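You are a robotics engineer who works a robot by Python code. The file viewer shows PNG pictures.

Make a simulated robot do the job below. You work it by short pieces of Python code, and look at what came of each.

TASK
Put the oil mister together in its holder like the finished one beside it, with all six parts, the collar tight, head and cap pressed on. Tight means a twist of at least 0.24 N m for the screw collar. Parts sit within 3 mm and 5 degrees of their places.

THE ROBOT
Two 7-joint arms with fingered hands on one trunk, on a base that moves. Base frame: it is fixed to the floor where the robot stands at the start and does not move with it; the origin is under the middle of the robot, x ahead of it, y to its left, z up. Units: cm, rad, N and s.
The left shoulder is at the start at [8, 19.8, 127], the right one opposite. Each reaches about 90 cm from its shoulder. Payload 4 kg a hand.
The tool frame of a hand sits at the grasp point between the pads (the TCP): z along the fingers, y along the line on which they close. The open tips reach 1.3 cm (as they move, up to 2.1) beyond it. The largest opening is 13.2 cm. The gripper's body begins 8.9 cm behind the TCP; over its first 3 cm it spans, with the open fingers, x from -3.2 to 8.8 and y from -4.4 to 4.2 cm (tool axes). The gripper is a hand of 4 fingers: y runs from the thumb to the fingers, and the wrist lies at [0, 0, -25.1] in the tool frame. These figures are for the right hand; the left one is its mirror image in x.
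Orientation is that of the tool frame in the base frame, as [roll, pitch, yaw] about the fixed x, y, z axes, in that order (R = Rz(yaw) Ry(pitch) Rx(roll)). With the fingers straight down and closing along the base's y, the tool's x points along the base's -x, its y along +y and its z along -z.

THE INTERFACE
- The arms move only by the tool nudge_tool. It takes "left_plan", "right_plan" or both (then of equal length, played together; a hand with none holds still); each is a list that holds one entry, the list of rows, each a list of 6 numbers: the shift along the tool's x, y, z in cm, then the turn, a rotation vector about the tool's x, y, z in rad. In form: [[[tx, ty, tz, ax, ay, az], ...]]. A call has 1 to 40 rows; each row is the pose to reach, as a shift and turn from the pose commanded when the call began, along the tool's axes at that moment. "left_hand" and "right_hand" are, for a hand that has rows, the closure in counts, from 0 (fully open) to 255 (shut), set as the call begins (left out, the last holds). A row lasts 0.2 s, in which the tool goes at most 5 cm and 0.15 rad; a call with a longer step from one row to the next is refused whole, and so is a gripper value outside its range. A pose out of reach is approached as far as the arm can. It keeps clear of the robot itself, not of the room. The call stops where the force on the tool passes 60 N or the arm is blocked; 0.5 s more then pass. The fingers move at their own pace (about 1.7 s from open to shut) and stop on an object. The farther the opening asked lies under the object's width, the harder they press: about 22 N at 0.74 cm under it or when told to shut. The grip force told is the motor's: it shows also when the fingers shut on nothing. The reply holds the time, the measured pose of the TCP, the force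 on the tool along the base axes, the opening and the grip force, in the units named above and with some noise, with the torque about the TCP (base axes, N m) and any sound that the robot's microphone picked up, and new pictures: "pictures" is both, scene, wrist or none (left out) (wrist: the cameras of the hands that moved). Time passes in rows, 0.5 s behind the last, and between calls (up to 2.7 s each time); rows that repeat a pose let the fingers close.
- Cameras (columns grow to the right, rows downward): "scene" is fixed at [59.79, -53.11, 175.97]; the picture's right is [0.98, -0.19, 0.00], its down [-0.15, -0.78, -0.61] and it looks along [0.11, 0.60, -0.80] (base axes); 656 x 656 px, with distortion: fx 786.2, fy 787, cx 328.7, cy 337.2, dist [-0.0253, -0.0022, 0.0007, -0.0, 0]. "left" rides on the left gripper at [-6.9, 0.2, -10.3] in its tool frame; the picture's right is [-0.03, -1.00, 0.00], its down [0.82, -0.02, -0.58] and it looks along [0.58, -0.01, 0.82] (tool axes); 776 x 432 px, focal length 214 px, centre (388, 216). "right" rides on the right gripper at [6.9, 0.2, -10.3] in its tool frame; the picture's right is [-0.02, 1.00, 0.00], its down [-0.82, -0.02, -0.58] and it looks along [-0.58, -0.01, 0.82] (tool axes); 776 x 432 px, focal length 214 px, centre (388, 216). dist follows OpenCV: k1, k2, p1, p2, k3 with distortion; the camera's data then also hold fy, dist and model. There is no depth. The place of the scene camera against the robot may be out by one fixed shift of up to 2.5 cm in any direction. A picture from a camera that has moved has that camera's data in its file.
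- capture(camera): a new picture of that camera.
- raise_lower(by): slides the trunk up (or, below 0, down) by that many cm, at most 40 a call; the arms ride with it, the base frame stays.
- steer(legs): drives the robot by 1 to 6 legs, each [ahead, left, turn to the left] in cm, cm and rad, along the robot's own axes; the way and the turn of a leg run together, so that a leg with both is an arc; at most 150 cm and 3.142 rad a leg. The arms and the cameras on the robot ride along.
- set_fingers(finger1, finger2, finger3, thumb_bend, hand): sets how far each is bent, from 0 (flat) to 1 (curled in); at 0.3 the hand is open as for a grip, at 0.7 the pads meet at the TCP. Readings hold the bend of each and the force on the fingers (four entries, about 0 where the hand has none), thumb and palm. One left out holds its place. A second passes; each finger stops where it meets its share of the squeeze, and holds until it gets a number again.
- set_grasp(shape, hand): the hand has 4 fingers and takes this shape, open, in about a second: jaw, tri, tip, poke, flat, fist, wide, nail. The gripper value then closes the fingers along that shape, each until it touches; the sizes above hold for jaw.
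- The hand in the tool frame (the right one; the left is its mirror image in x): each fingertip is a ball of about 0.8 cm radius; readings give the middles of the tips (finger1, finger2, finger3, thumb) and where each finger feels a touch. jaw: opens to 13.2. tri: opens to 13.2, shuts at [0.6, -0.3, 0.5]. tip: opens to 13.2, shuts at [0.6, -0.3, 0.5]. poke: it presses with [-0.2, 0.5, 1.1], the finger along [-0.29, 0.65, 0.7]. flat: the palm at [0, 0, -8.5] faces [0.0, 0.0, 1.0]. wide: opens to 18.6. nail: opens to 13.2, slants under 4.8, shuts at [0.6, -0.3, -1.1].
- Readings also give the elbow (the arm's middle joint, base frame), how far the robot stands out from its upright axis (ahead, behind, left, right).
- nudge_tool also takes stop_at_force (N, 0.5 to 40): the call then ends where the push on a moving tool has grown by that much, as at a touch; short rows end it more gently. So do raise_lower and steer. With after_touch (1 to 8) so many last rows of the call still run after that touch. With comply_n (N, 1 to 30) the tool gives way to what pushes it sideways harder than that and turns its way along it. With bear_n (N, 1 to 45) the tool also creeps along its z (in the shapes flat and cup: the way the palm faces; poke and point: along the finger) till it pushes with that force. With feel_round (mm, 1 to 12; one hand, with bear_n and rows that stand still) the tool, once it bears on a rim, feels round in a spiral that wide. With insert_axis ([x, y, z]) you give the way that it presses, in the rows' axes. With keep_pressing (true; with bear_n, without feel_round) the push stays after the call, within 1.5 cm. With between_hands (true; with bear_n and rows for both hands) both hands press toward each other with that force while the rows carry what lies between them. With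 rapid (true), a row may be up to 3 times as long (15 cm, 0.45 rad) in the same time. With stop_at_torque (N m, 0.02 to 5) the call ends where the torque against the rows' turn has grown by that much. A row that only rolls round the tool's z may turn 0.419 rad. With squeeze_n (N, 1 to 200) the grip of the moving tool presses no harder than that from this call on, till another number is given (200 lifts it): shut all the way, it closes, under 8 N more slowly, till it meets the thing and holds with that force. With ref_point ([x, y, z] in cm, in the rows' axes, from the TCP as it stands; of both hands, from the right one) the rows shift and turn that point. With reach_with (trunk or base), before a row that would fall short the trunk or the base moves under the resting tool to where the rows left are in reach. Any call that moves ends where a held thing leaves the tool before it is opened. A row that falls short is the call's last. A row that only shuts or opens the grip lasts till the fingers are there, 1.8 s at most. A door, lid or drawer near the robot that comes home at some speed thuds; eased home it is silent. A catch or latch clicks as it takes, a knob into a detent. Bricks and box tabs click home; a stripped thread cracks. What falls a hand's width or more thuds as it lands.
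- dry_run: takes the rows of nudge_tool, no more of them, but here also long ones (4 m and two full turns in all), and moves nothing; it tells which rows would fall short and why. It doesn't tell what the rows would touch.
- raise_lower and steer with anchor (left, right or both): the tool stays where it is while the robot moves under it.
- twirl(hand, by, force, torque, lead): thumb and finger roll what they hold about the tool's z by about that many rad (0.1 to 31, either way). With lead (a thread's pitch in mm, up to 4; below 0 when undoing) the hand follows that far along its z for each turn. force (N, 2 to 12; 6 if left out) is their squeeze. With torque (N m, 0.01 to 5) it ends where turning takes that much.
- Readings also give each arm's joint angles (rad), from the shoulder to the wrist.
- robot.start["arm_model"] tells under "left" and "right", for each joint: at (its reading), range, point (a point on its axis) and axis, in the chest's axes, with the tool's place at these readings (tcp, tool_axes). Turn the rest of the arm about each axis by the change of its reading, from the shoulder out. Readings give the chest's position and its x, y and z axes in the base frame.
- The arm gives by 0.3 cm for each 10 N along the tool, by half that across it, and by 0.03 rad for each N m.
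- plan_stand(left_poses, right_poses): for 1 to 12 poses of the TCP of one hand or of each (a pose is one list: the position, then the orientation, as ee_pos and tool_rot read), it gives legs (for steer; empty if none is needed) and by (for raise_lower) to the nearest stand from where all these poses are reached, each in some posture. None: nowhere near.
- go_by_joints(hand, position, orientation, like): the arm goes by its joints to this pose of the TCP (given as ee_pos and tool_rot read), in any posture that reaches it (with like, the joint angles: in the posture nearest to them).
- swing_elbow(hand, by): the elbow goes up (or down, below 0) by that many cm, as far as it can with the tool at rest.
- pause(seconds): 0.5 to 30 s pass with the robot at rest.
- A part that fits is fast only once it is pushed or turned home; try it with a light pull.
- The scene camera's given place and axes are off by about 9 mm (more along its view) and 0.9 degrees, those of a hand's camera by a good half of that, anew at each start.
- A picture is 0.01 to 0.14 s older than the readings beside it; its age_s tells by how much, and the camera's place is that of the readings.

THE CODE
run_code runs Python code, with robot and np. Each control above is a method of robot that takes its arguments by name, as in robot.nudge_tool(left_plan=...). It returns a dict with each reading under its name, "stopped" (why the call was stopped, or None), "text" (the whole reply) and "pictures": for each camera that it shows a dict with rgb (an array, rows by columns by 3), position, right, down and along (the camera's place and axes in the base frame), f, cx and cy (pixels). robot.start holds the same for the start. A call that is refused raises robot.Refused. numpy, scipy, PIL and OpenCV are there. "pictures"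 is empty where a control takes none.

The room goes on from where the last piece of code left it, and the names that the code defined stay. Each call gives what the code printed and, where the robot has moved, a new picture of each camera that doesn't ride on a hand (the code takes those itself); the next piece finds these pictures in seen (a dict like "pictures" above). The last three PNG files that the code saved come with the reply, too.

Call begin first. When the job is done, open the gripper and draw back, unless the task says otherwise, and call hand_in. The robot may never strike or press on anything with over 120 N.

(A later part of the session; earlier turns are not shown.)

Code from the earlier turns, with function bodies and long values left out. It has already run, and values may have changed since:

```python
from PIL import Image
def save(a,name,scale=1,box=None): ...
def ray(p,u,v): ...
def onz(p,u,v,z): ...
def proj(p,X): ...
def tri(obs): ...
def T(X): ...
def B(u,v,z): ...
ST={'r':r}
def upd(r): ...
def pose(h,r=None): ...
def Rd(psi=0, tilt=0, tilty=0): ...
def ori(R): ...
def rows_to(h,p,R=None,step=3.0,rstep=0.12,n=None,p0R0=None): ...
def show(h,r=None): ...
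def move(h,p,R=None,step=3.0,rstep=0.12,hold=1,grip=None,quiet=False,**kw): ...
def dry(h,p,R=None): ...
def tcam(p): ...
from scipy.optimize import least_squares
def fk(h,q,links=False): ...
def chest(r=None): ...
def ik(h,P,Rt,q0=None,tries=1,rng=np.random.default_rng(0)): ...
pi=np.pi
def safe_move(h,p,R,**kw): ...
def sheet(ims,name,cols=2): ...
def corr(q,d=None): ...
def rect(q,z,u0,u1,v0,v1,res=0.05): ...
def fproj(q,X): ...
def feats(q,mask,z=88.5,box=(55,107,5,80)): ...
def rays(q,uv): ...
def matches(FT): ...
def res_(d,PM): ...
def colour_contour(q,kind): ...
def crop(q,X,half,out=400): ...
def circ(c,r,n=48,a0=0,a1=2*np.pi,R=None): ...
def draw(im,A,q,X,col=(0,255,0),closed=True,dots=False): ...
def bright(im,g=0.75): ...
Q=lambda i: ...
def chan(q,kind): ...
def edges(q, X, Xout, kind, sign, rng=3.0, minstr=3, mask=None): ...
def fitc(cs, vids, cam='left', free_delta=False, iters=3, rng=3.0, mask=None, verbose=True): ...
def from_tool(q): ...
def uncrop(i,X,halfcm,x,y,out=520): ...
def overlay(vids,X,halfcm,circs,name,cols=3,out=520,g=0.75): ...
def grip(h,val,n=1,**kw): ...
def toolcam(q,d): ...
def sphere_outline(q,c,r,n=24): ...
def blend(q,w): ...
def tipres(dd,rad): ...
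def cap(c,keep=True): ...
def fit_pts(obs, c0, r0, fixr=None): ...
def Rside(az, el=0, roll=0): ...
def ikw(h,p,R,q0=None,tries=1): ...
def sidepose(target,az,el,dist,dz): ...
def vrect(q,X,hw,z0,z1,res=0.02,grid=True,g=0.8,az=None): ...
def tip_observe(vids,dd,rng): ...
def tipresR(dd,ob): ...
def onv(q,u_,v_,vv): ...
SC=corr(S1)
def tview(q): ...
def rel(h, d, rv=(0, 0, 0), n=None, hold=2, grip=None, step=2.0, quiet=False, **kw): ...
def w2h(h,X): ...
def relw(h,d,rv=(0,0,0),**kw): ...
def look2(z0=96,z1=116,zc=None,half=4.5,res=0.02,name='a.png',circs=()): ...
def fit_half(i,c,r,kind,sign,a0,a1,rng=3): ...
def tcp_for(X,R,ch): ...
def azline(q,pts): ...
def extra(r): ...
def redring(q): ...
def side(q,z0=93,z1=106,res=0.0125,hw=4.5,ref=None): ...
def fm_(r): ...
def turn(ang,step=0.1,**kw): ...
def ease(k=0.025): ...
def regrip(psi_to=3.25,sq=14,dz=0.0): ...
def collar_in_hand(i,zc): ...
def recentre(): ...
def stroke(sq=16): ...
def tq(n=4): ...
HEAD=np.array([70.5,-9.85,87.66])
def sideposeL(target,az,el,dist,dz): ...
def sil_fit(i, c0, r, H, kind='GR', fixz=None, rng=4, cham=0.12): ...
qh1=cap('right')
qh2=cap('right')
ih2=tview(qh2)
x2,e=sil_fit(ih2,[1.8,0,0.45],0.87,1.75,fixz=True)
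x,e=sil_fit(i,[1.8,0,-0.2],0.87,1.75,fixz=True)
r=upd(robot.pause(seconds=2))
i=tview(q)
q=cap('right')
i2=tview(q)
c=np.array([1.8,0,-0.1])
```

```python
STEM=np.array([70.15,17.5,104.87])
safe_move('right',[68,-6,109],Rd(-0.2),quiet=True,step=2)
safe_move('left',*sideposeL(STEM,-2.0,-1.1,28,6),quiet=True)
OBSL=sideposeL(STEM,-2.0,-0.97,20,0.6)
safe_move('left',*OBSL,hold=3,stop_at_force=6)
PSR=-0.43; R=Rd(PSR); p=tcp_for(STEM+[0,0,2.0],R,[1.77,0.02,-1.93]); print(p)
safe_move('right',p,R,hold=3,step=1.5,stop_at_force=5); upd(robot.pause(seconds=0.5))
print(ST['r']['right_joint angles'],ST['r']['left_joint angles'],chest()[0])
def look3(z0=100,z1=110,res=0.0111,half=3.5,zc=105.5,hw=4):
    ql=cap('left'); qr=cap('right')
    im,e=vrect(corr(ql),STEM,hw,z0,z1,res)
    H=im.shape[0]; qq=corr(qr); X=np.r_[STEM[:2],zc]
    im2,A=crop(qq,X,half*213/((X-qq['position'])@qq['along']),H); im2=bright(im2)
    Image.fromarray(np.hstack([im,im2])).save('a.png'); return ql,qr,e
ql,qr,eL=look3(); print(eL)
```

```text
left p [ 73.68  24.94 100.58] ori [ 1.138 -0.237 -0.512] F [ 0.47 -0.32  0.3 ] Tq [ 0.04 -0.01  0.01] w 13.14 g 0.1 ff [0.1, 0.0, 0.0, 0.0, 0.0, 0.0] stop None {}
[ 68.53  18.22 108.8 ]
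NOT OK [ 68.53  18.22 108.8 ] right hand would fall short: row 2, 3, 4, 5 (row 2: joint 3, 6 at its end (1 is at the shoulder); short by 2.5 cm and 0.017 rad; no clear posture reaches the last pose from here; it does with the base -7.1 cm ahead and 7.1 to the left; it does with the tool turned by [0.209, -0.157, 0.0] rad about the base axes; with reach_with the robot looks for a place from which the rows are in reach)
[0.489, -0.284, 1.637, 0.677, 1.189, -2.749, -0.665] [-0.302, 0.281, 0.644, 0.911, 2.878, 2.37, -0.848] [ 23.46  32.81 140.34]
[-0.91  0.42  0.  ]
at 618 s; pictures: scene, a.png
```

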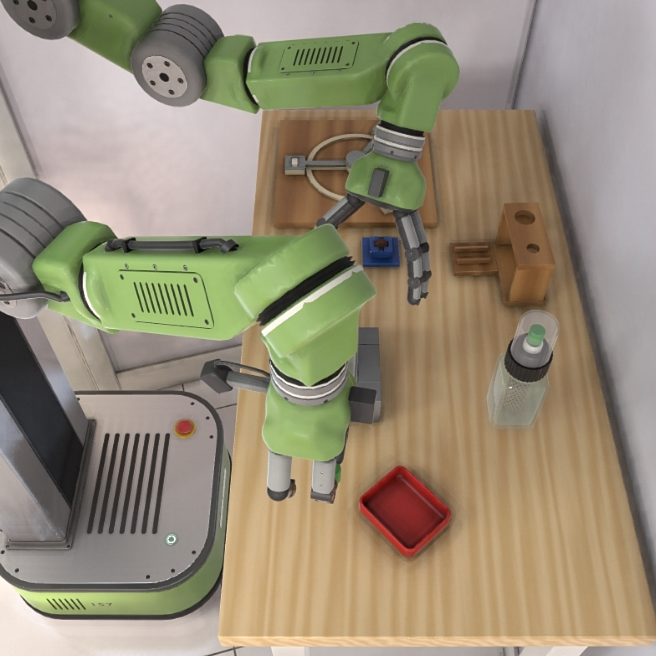

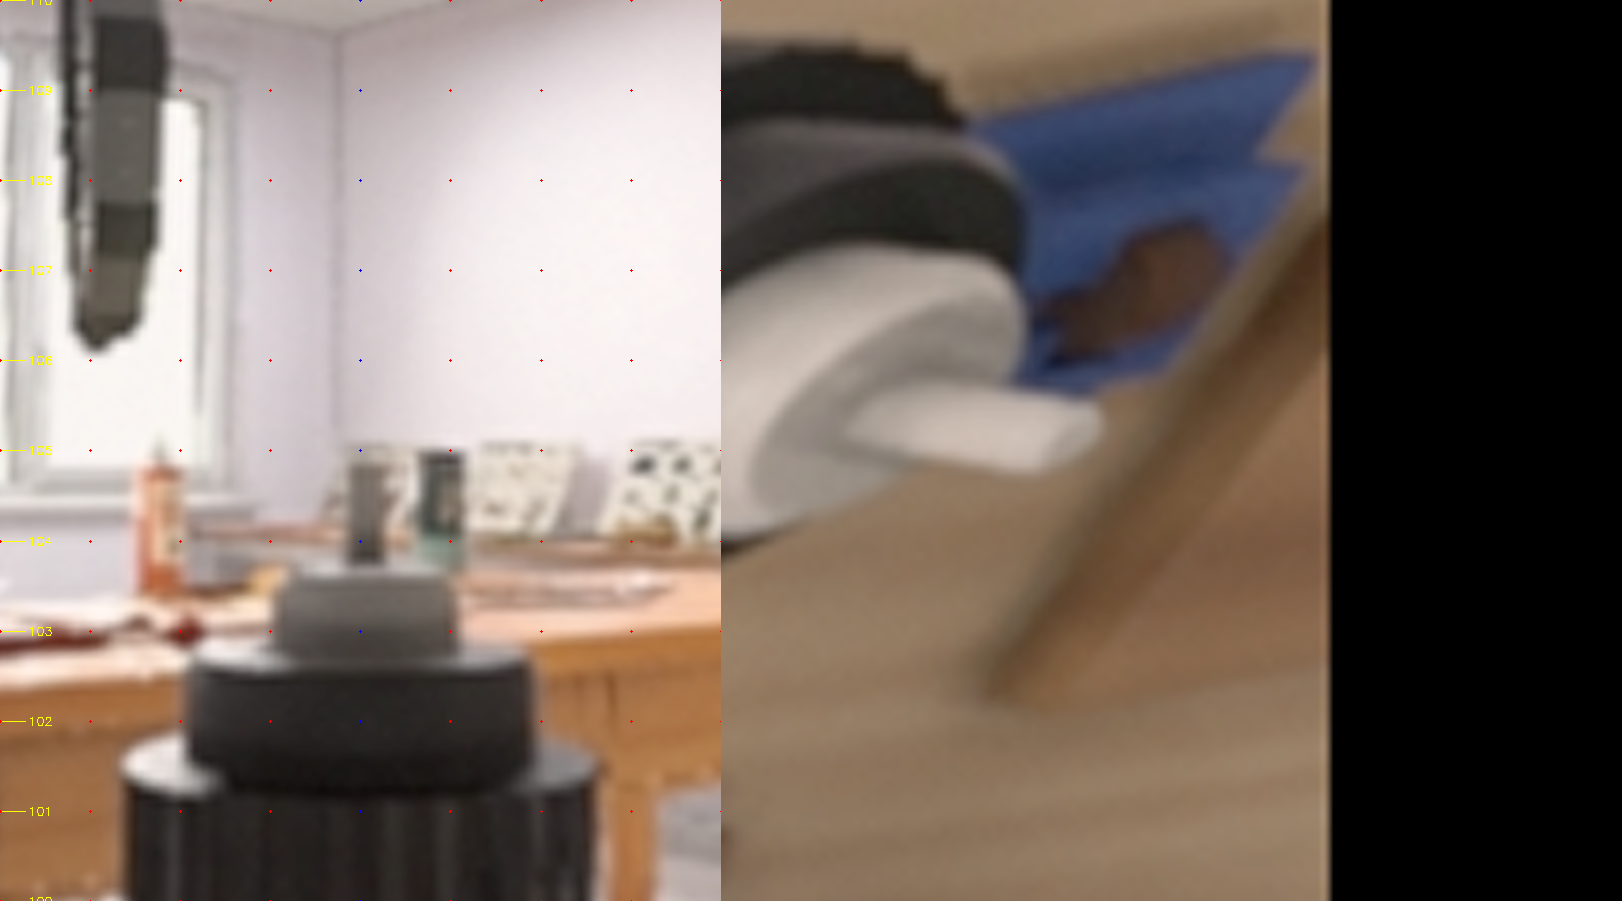

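```python
safe_move('left',*sideposeL(STEM,-2.0,-1.2,28,6),quiet=True)
r=upd(robot.raise_lower(by=2.3)); r=upd(robot.steer(legs=[[-5,0,0]])); upd(robot.pause(seconds=1.5)); show('left');show('right'); print(chest()[0])
for el in (-1.0,-1.1,-1.2): print(el,dry('left',*sideposeL(STEM,-2.0,el,20,0.6)).split('\n')[0][:120])
print(dry('right',p,R).split('\n')[0][:120])
```

```text
left p [ 72.61  33.71 106.1 ] ori [ 1.142 -0.149 -0.329] F [ 0.29 -0.45 -0.3 ] Tq [ 0.01 -0.02  0.04] w 13.14 g 0.1 ff [0.1, 0.0, 0.0, 0.1, 0.1, 0.0] stop None {}
right p [ 63.02  -6.16 111.45] ori [-0.199 -0.002 -0.005] F [-0.59  0.4  -0.8 ] Tq [0.01 0.01 0.02] w 3.46 g 3.8 ff [0.0, 4.3, 4.1, 0.0, 0.0, 0.0] stop None {}
[ 18.26  32.85 142.64]
-1.0 left hand would fall short: row 2 (row 2: joint 5 at its end (1 is at the shoulder); short by 0.8 cm and 0.017 rad; anot
-1.1 every row is in reach
-1.2 every row is in reach
every row is in reach
at 624 s; pictures: scene
```

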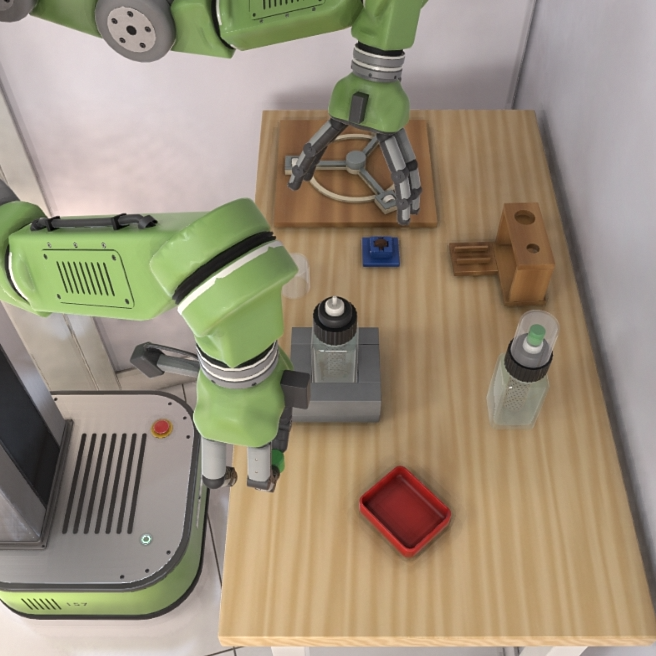

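```python
OBSL=sideposeL(STEM,-2.0,-1.15,20.5,0.6)
safe_move('left',*OBSL,hold=3,stop_at_force=6)
safe_move('right',p+[0,-8,1],R,step=2,quiet=True)
safe_move('right',p,R,hold=3,step=1.5,stop_at_force=5); upd(robot.pause(seconds=0.5))
print(ST['r']['right_joint angles'],ST['r']['left_joint angles'],chest()[0])
ql,qr,eL=look3(); print(eL)
```

```text
left p [74.29 26.25 98.73] ori [ 1.139 -0.165 -0.368] F [-0.74  1.18  0.3 ] Tq [ 0.02 -0.02  0.  ] w 13.14 g 0.1 ff [0.0, 0.0, 0.0, 0.1, 0.1, 0.1] stop None {}
right p [ 68.72  18.22 108.91] ori [-0.432  0.001 -0.005] F [ 0.75  0.86 -0.2 ] Tq [ 0.   -0.01  0.02] w 3.46 g 4.2 ff [0.0, 4.1, 4.2, 0.1, 0.0, 0.0] stop None {}
[-0.113, -0.253, 1.585, 0.649, 1.063, -2.606, 0.049] [-0.323, 0.522, 0.487, 0.688, 2.815, 2.152, -0.801] [ 18.42  32.88 142.02]
[-0.91  0.41  0.  ]
at 636 s; pictures: scene, a.png
```

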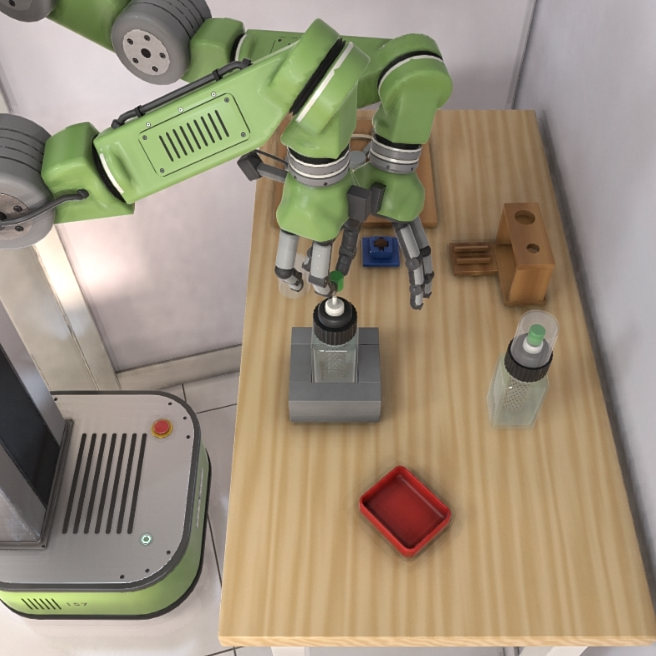

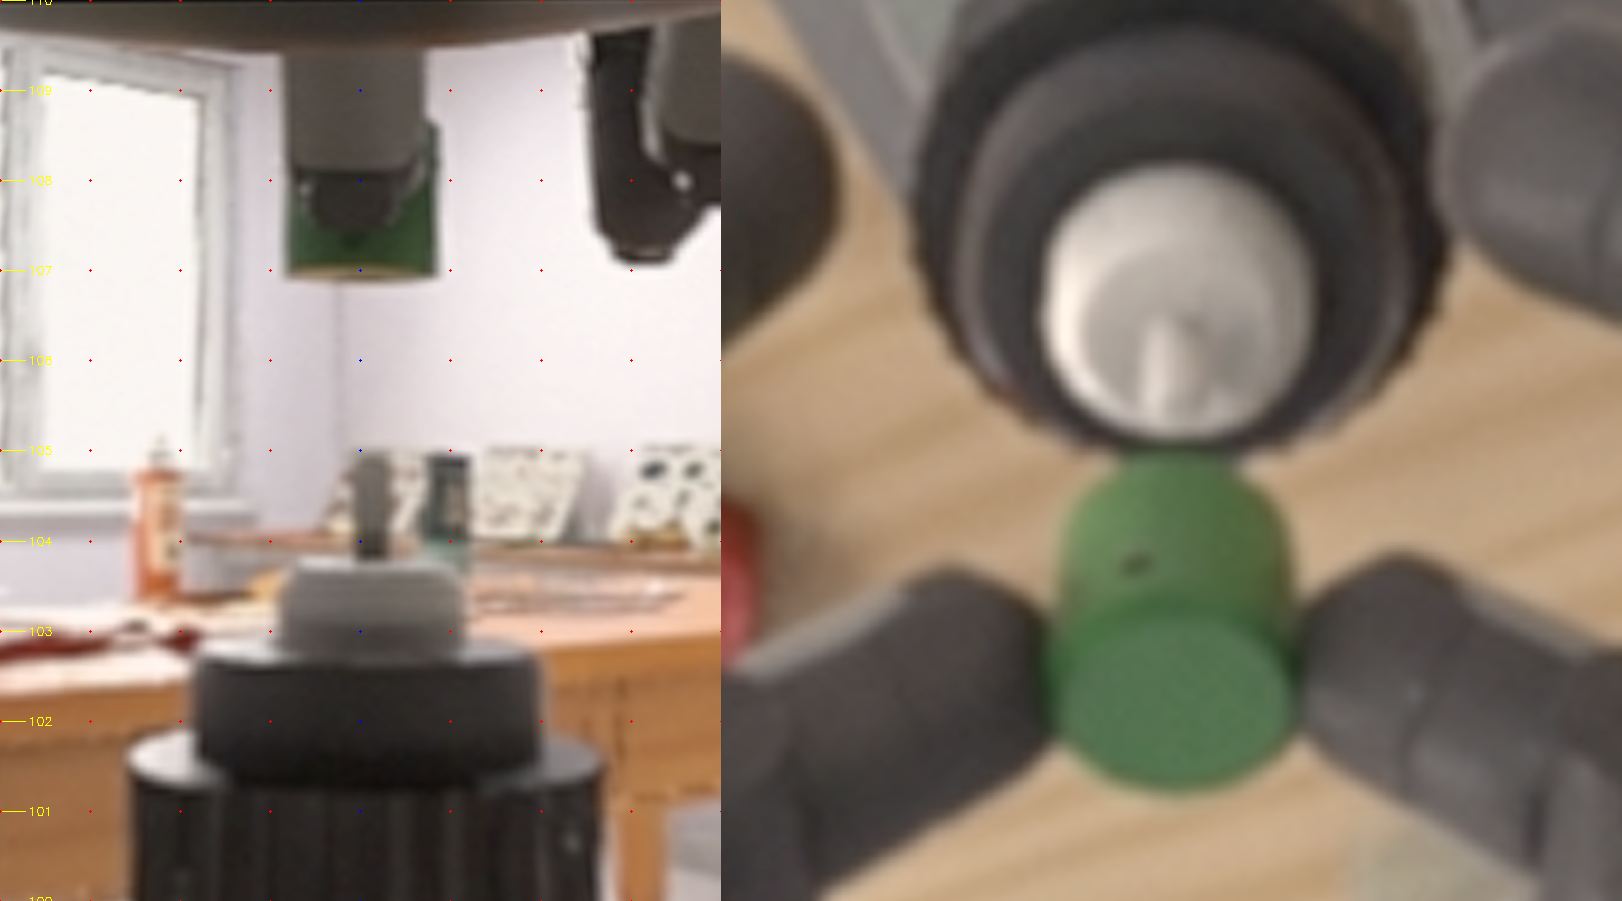

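```python
relw('right',0.11*eL+[0,0,-1.7],step=0.4,hold=4,stop_at_force=3)
ql,qr,eL=look3(z0=101.5,z1=108.5,res=0.008,half=2.8,zc=105,hw=3)
i=tview(qr); xh,e=sil_fit(i,[1.77,0.02,-0.18],0.86,1.75,fixz=True); print('head',xh,e)
c=w2h('right',np.r_[STEM[:2],102.7]); ob=fit_half(i,c,1.1,'I',-1,pi-1.5,pi+1.5,rng=3); print('pump base',c,fit_pts(ob,c,1.08,fixr=1.08))
```

```text
right p [ 68.56  18.3  107.07] ori [-0.432  0.001 -0.005] F [ 0.12 -0.08  1.1 ] Tq [ 0.04  0.01 -0.01] w 3.46 g 3.9 ff [0.0, 4.1, 4.2, 0.0, 0.0, 0.0] stop None {}
head [ 1.76  0.04 -0.18  0.86] 0.16225676219240182
pump base [ 1.76 -0.04 -4.38] (array([ 1.27,  0.  , -3.43,  1.08]), np.float64(0.12899326985259316))
at 638 s; pictures: scene, a.png
```

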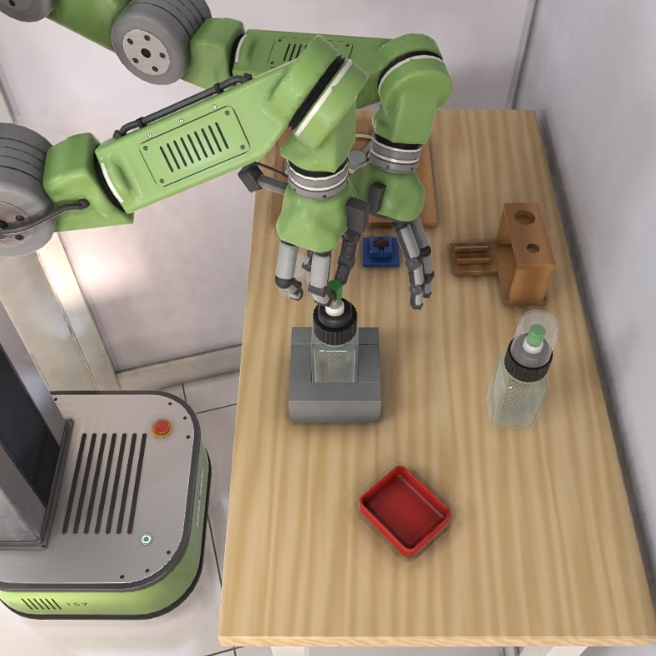

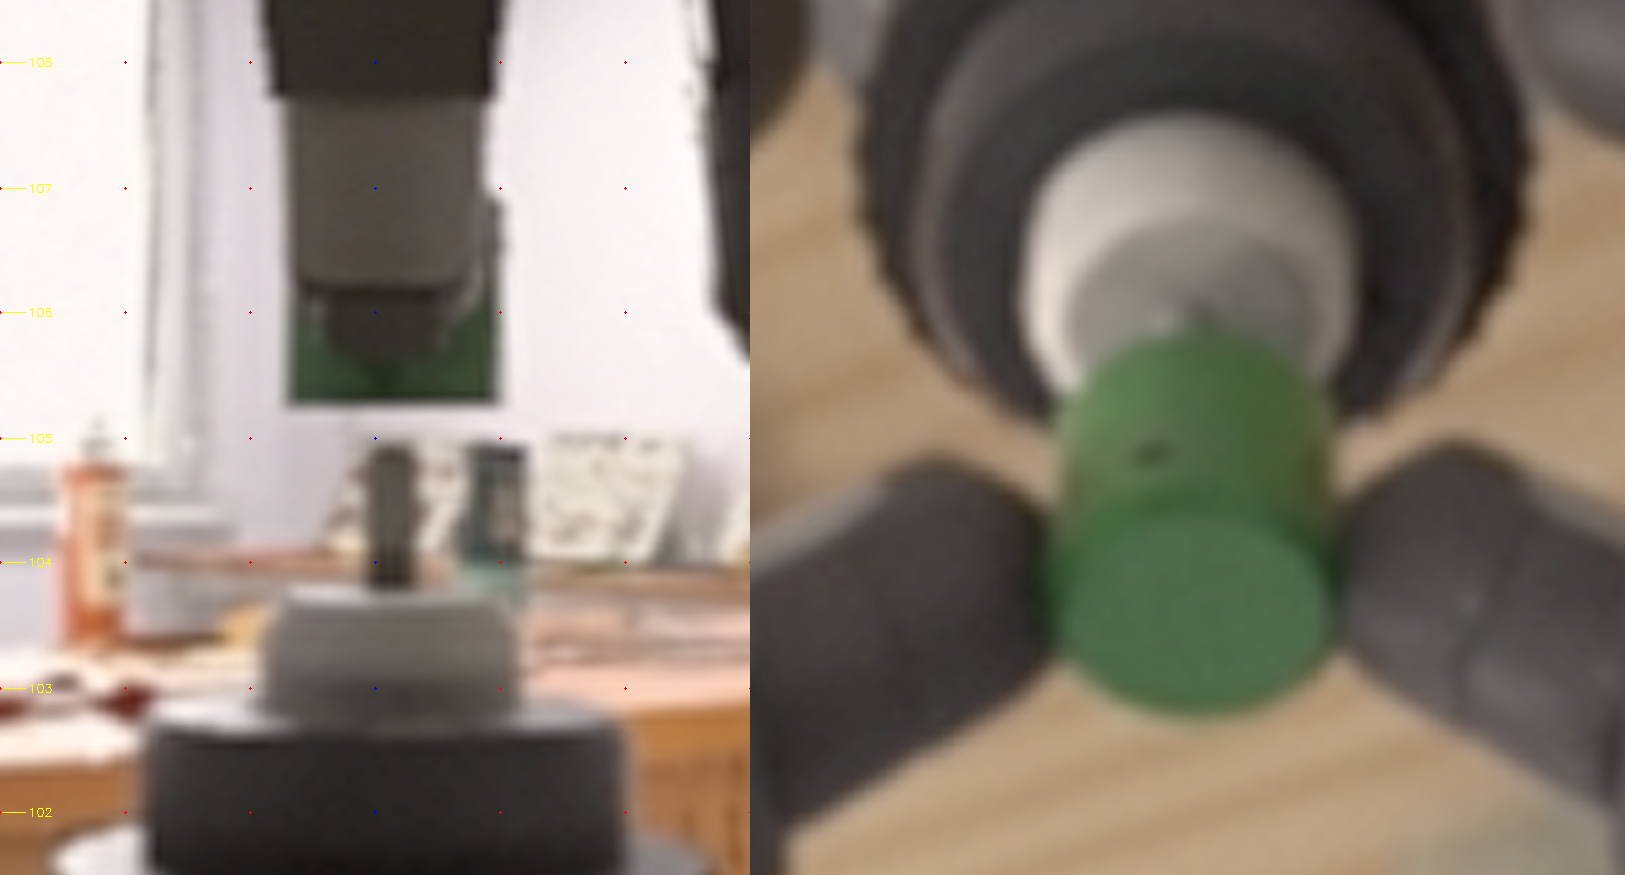

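```python
rel('right',[0.01,-0.04,0],quiet=True)
r=relw('right',[0,0,-1.25],step=0.05,hold=3,stop_at_force=4); print(extra(r))
r=upd(robot.pause(seconds=0.6)); print(T(r['right_mean force']),extra(r))
ql,qr,eL=look3(z0=101.5,z1=108.5,res=0.008,half=2.8,zc=105,hw=3)
```

```text
right p [ 68.51  18.2  106.38] ori [-0.431  0.007 -0.005] F [0.32 0.98 1.  ] Tq [-0.03 -0.06 -0.01] w 3.46 g 5.0 ff [0.0, 4.6, 4.3, 0.0, 0.0, 0.0] stop stopped in row 18 (right hand): the force on the tool changed by as much as was asked; the commanded pose now lies on the row's line, as far along as the tool got {}
["right joints allow a turn about the tool's z of: [2.967, -3.142]", 'trunk travel left (down, up): [-82.9, 1.1]', "stopped in row 18 (right hand): the force on the tool changed by as much as was asked; the commanded pose now lies on the row's line, as far along as the tool got"]
[0.38 0.51 1.49] ['trunk travel left (down, up): [-82.9, 1.1]']
at 644 s; pictures: scene, a.png
```

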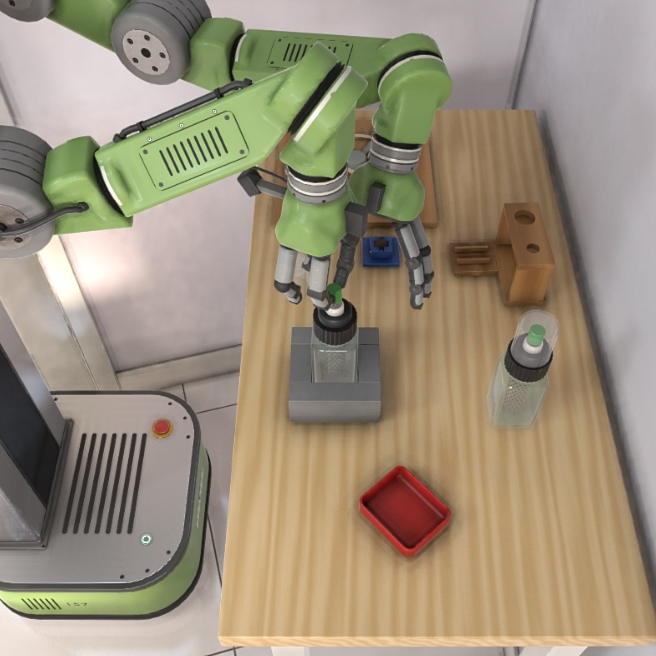

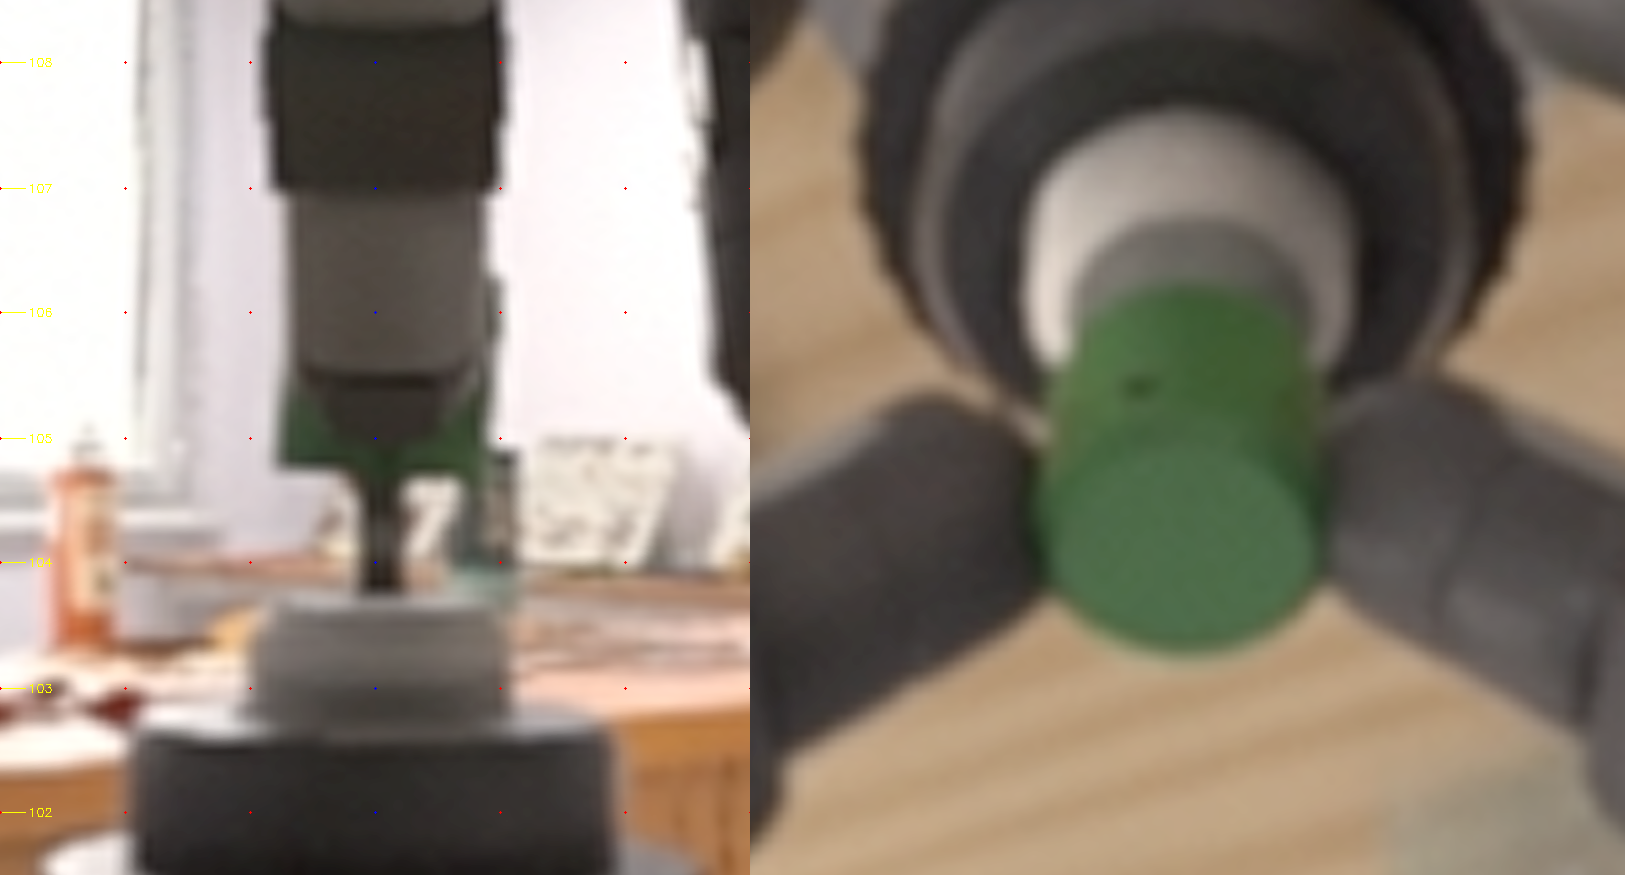

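```python
def fr_(r): return T(r.get('right_mean force',r['right_force']))
r=relw('right',-0.09*eL,hold=4,squeeze_n=30,quiet=True); print(fr_(r))
r=upd(robot.set_fingers(finger2=0.72,finger3=0.72,hand='right')); r=upd(robot.pause(seconds=1)); show('right')
ims=[]
def snapL(): 
    q=cap('left'); ims.append(vrect(corr(q),STEM,2,101.5,108.5,0.01)[0])
snapL()
for k in range(3):
    r=relw('right',[0,0,-0.15],step=0.05,hold=4,stop_at_force=12,quiet=True); print(pose('right')[0],fr_(r),r['right_finger forces'],[l for l in extra(r) if 'allow' not in l and 'trunk' not in l]); snapL()
    if r['stopped'] or fr_(r)[2]>12: break
sheet(ims,'a.png',len(ims))
```

```text
[0.35 0.74 0.63]
right p [ 68.51  18.16 106.48] ori [-0.43  -0.003 -0.004] F [0.  0.  0.9] Tq [ 0.02 -0.02  0.04] w 3.46 g 6.4 ff [0.1, 6.1, 6.0, 0.0, 0.0, 0.0] stop None {}
[ 68.46  18.23 106.42] [-0.02 -0.64  3.03] [0.0, 6.5, 7.2, 0.0, 0.0, 0.0] []
[ 68.47  18.25 106.37] [-0.31 -0.53  4.79] [0.1, 6.6, 7.4, 0.0, 0.1, 0.1] []
[ 68.51  18.25 106.32] [-0.15 -0.9   5.21] [0.0, 6.6, 7.4, 0.0, 0.0, 0.0] []
at 652 s; pictures: scene, a.png
```

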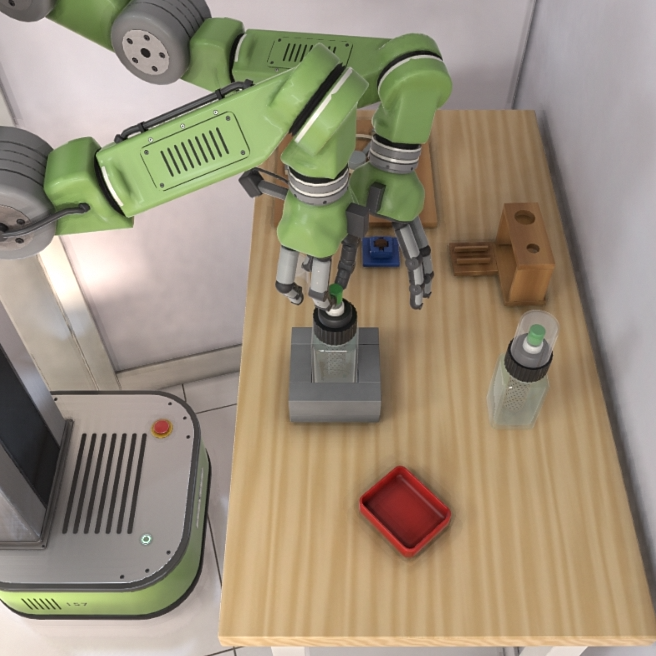

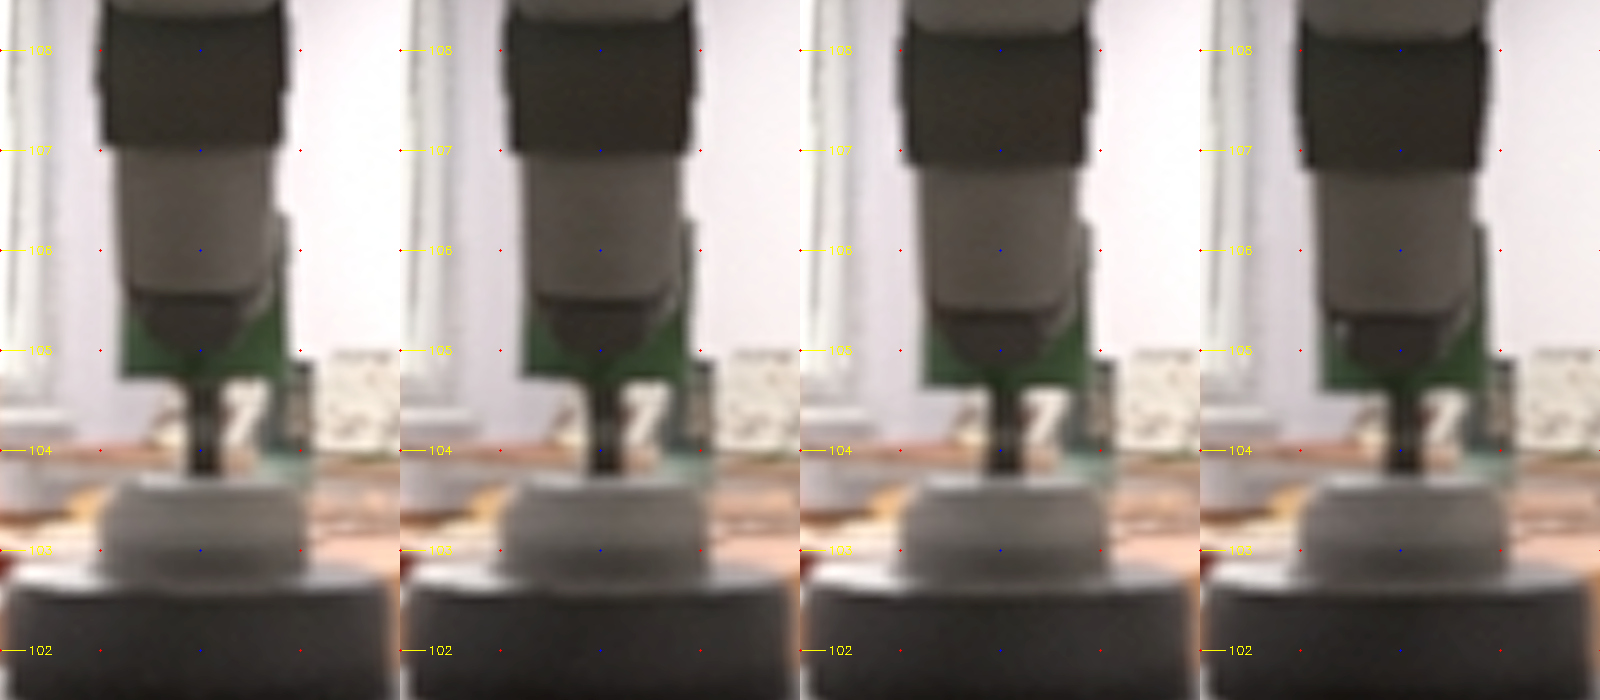

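```python
ims=[]
for k in range(7):
    r=relw('right',[0,0,-0.15],step=0.05,hold=4,stop_at_force=12,quiet=True); print(pose('right')[0],fr_(r),r['right_finger forces'],[l for l in extra(r) if 'allow' not in l and 'trunk' not in l]); snapL()
    if r['stopped'] or fr_(r)[2]>10.5: break
sheet(ims[-4:],'a.png',len(ims[-4:]))
```

```text
[ 68.61  18.22 106.27] [-0.59 -1.15  6.12] [0.1, 6.6, 7.8, 0.0, 0.0, 0.0] []
[ 68.56  18.29 106.12] [-0.23 -1.46  7.27] [0.1, 6.7, 8.1, 0.0, 0.0, 0.0] []
[ 68.5   18.21 105.88] [ 0.09 -0.16  6.14] [0.1, 7.5, 7.6, 0.1, 0.1, 0.0] ['heard: snap']
[ 68.59  18.21 105.65] [0.72 0.2  6.88] [0.0, 7.9, 7.4, 0.0, 0.0, 0.0] []
[ 68.49  18.21 105.75] [ 0.69 -0.18  8.53] [0.1, 8.0, 7.8, 0.0, 0.0, 0.1] []
[ 68.48  18.19 105.6 ] [-0.58 -0.02  9.99] [0.0, 8.1, 8.4, 0.0, 0.1, 0.0] []
[ 68.55  18.33 105.61] [-0.04 -0.03 11.08] [0.0, 8.4, 8.7, 0.0, 0.0, 0.0] []
at 663 s; pictures: scene, a.png
```

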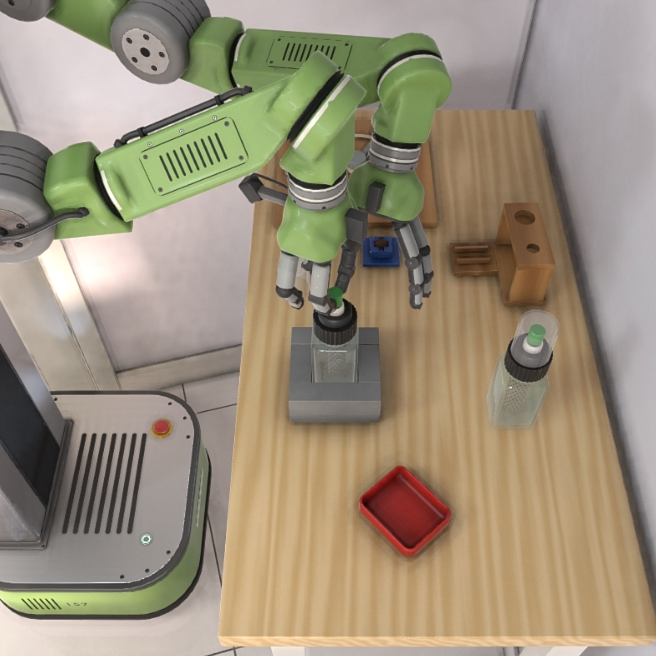

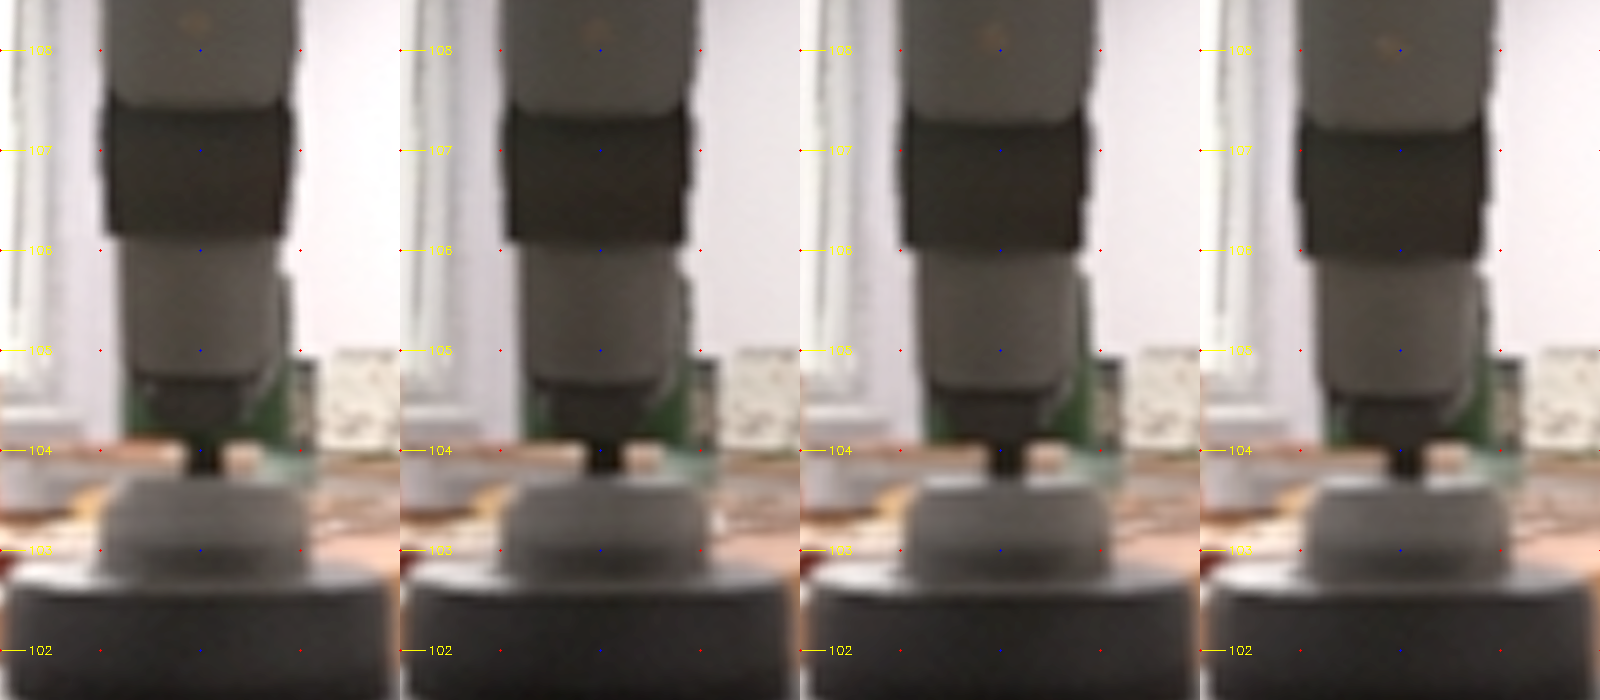

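```python
for k in range(5):
    r=relw('right',[0,0,0.12],hold=3,quiet=True); print(fr_(r))
    if fr_(r)[2]<3: break
r=upd(robot.set_fingers(finger2=0.59,finger3=0.59,hand='right')); show('right')
relw('right',[0,0,3],step=0.6)
ql,qr,eL=look3(z0=97,z1=108,res=0.0125,half=3.5,zc=104,hw=4)
```

```text
[-0.29  0.1   9.32]
[0.1  0.12 7.56]
[ 0.66 -0.17  5.74]
[0.75 0.36 3.92]
[ 1.4  -0.06  3.31]
right p [ 68.36  18.22 105.49] ori [-0.43  -0.003 -0.005] F [0.36 0.27 0.1 ] Tq [0.02 0.04 0.04] w 3.46 g 0.1 ff [0.1, 0.0, 0.0, 0.1, 0.0, 0.1] stop None {}
right p [ 68.44  18.2  108.61] ori [-0.43  -0.003 -0.005] F [ 0.43 -0.12  0.4 ] Tq [-0.03 -0.02  0.01] w 3.46 g 0.0 ff [0.0, 0.0, 0.1, 0.0, 0.0, 0.0] stop None {}
at 671 s; pictures: scene, a.png
```

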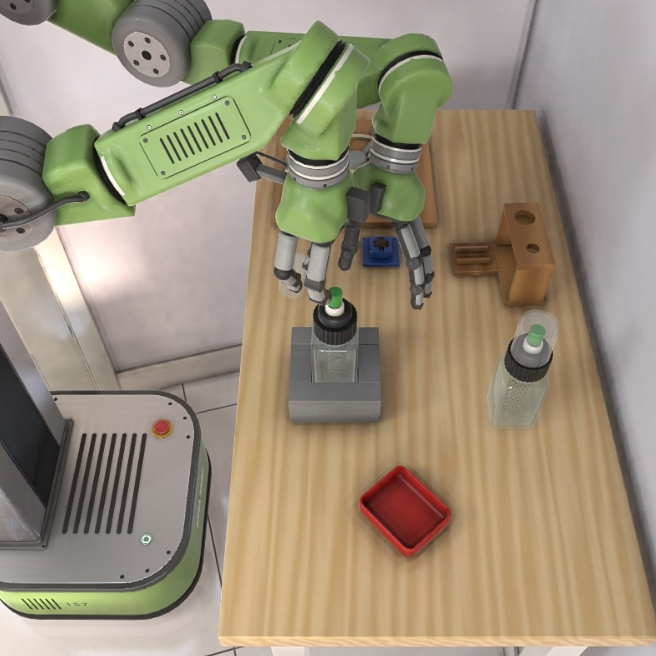

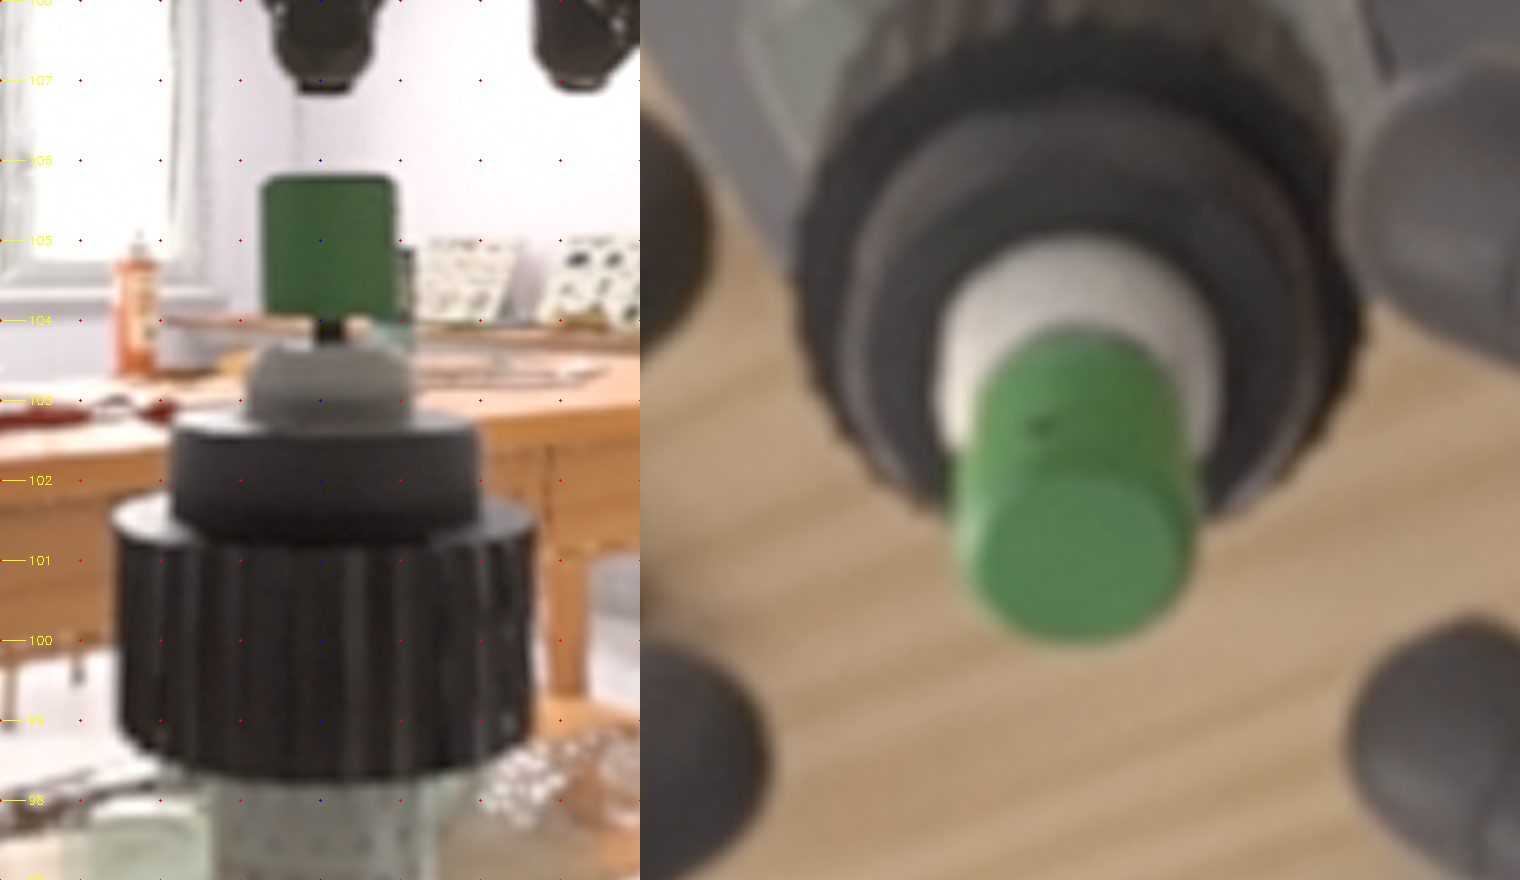

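```python
safe_move('right',[68,-2,109.5],Rd(0.2),quiet=True,step=2)
upd(robot.set_grasp(shape='jaw',hand='right'))
CAPP=np.array([63.7,35.0,91.0]); print(onz(SC,293,265,91.0))
cid=[]
safe_move('left',*sideposeL(STEM,-2.0,-1.3,28,8),quiet=True)
for p,R in [([68,40,101],Rd(1.1)),([64,40,97],Rd(pi/2,0.25)),([63.7,35,97],Rd(pi/2+0.8)),([60,35,97],Rd(pi))]:
    if safe_move('left',p,R,rstep=0.14,hold=3,step=2,stop_at_force=6,grip=60) is not None:
        upd(robot.pause(seconds=0.5)); q=cap('left'); cid.append(q['id'])
overlay(cid,CAPP-[0,0,2.5],5,[(CAPP,2.2),(CAPP-[0,0,5],2.2,(0,0,255))],'a.png',cols=2,out=700,g=0.9)
```

```text
[64.22 34.86 91.  ]
left p [ 68.1   39.98 100.91] ori [ 1.1   -0.     0.008] F [0.18 0.14 1.1 ] Tq [ 0.01 -0.02 -0.03] w 9.78 g 0.2 ff [0.1, 0.0, 0.1, 0.0, 0.0, 0.0] stop None {}
left p [63.97 40.11 97.01] ori [ 1.567  0.003 -0.251] F [0.  0.  0.1] Tq [-0.02  0.01 -0.02] w 9.78 g 0.0 ff [0.1, 0.0, 0.0, 0.0, 0.1, 0.0] stop None {}
left p [63.6  34.92 97.12] ori [ 2.369 -0.005  0.002] F [-0.09  1.    0.1 ] Tq [-0.03 -0.01  0.01] w 9.78 g 0.1 ff [0.0, 0.1, 0.0, 0.1, 0.1, 0.1] stop None {}
left p [60.1  34.83 96.97] ori [ 3.142 -0.002  0.004] F [-0.02  0.1   0.  ] Tq [ 0.02 -0.05 -0.02] w 9.78 g 0.0 ff [0.1, 0.1, 0.0, 0.0, 0.0, 0.0] stop None {}
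at 692 s; pictures: scene, a.png
```

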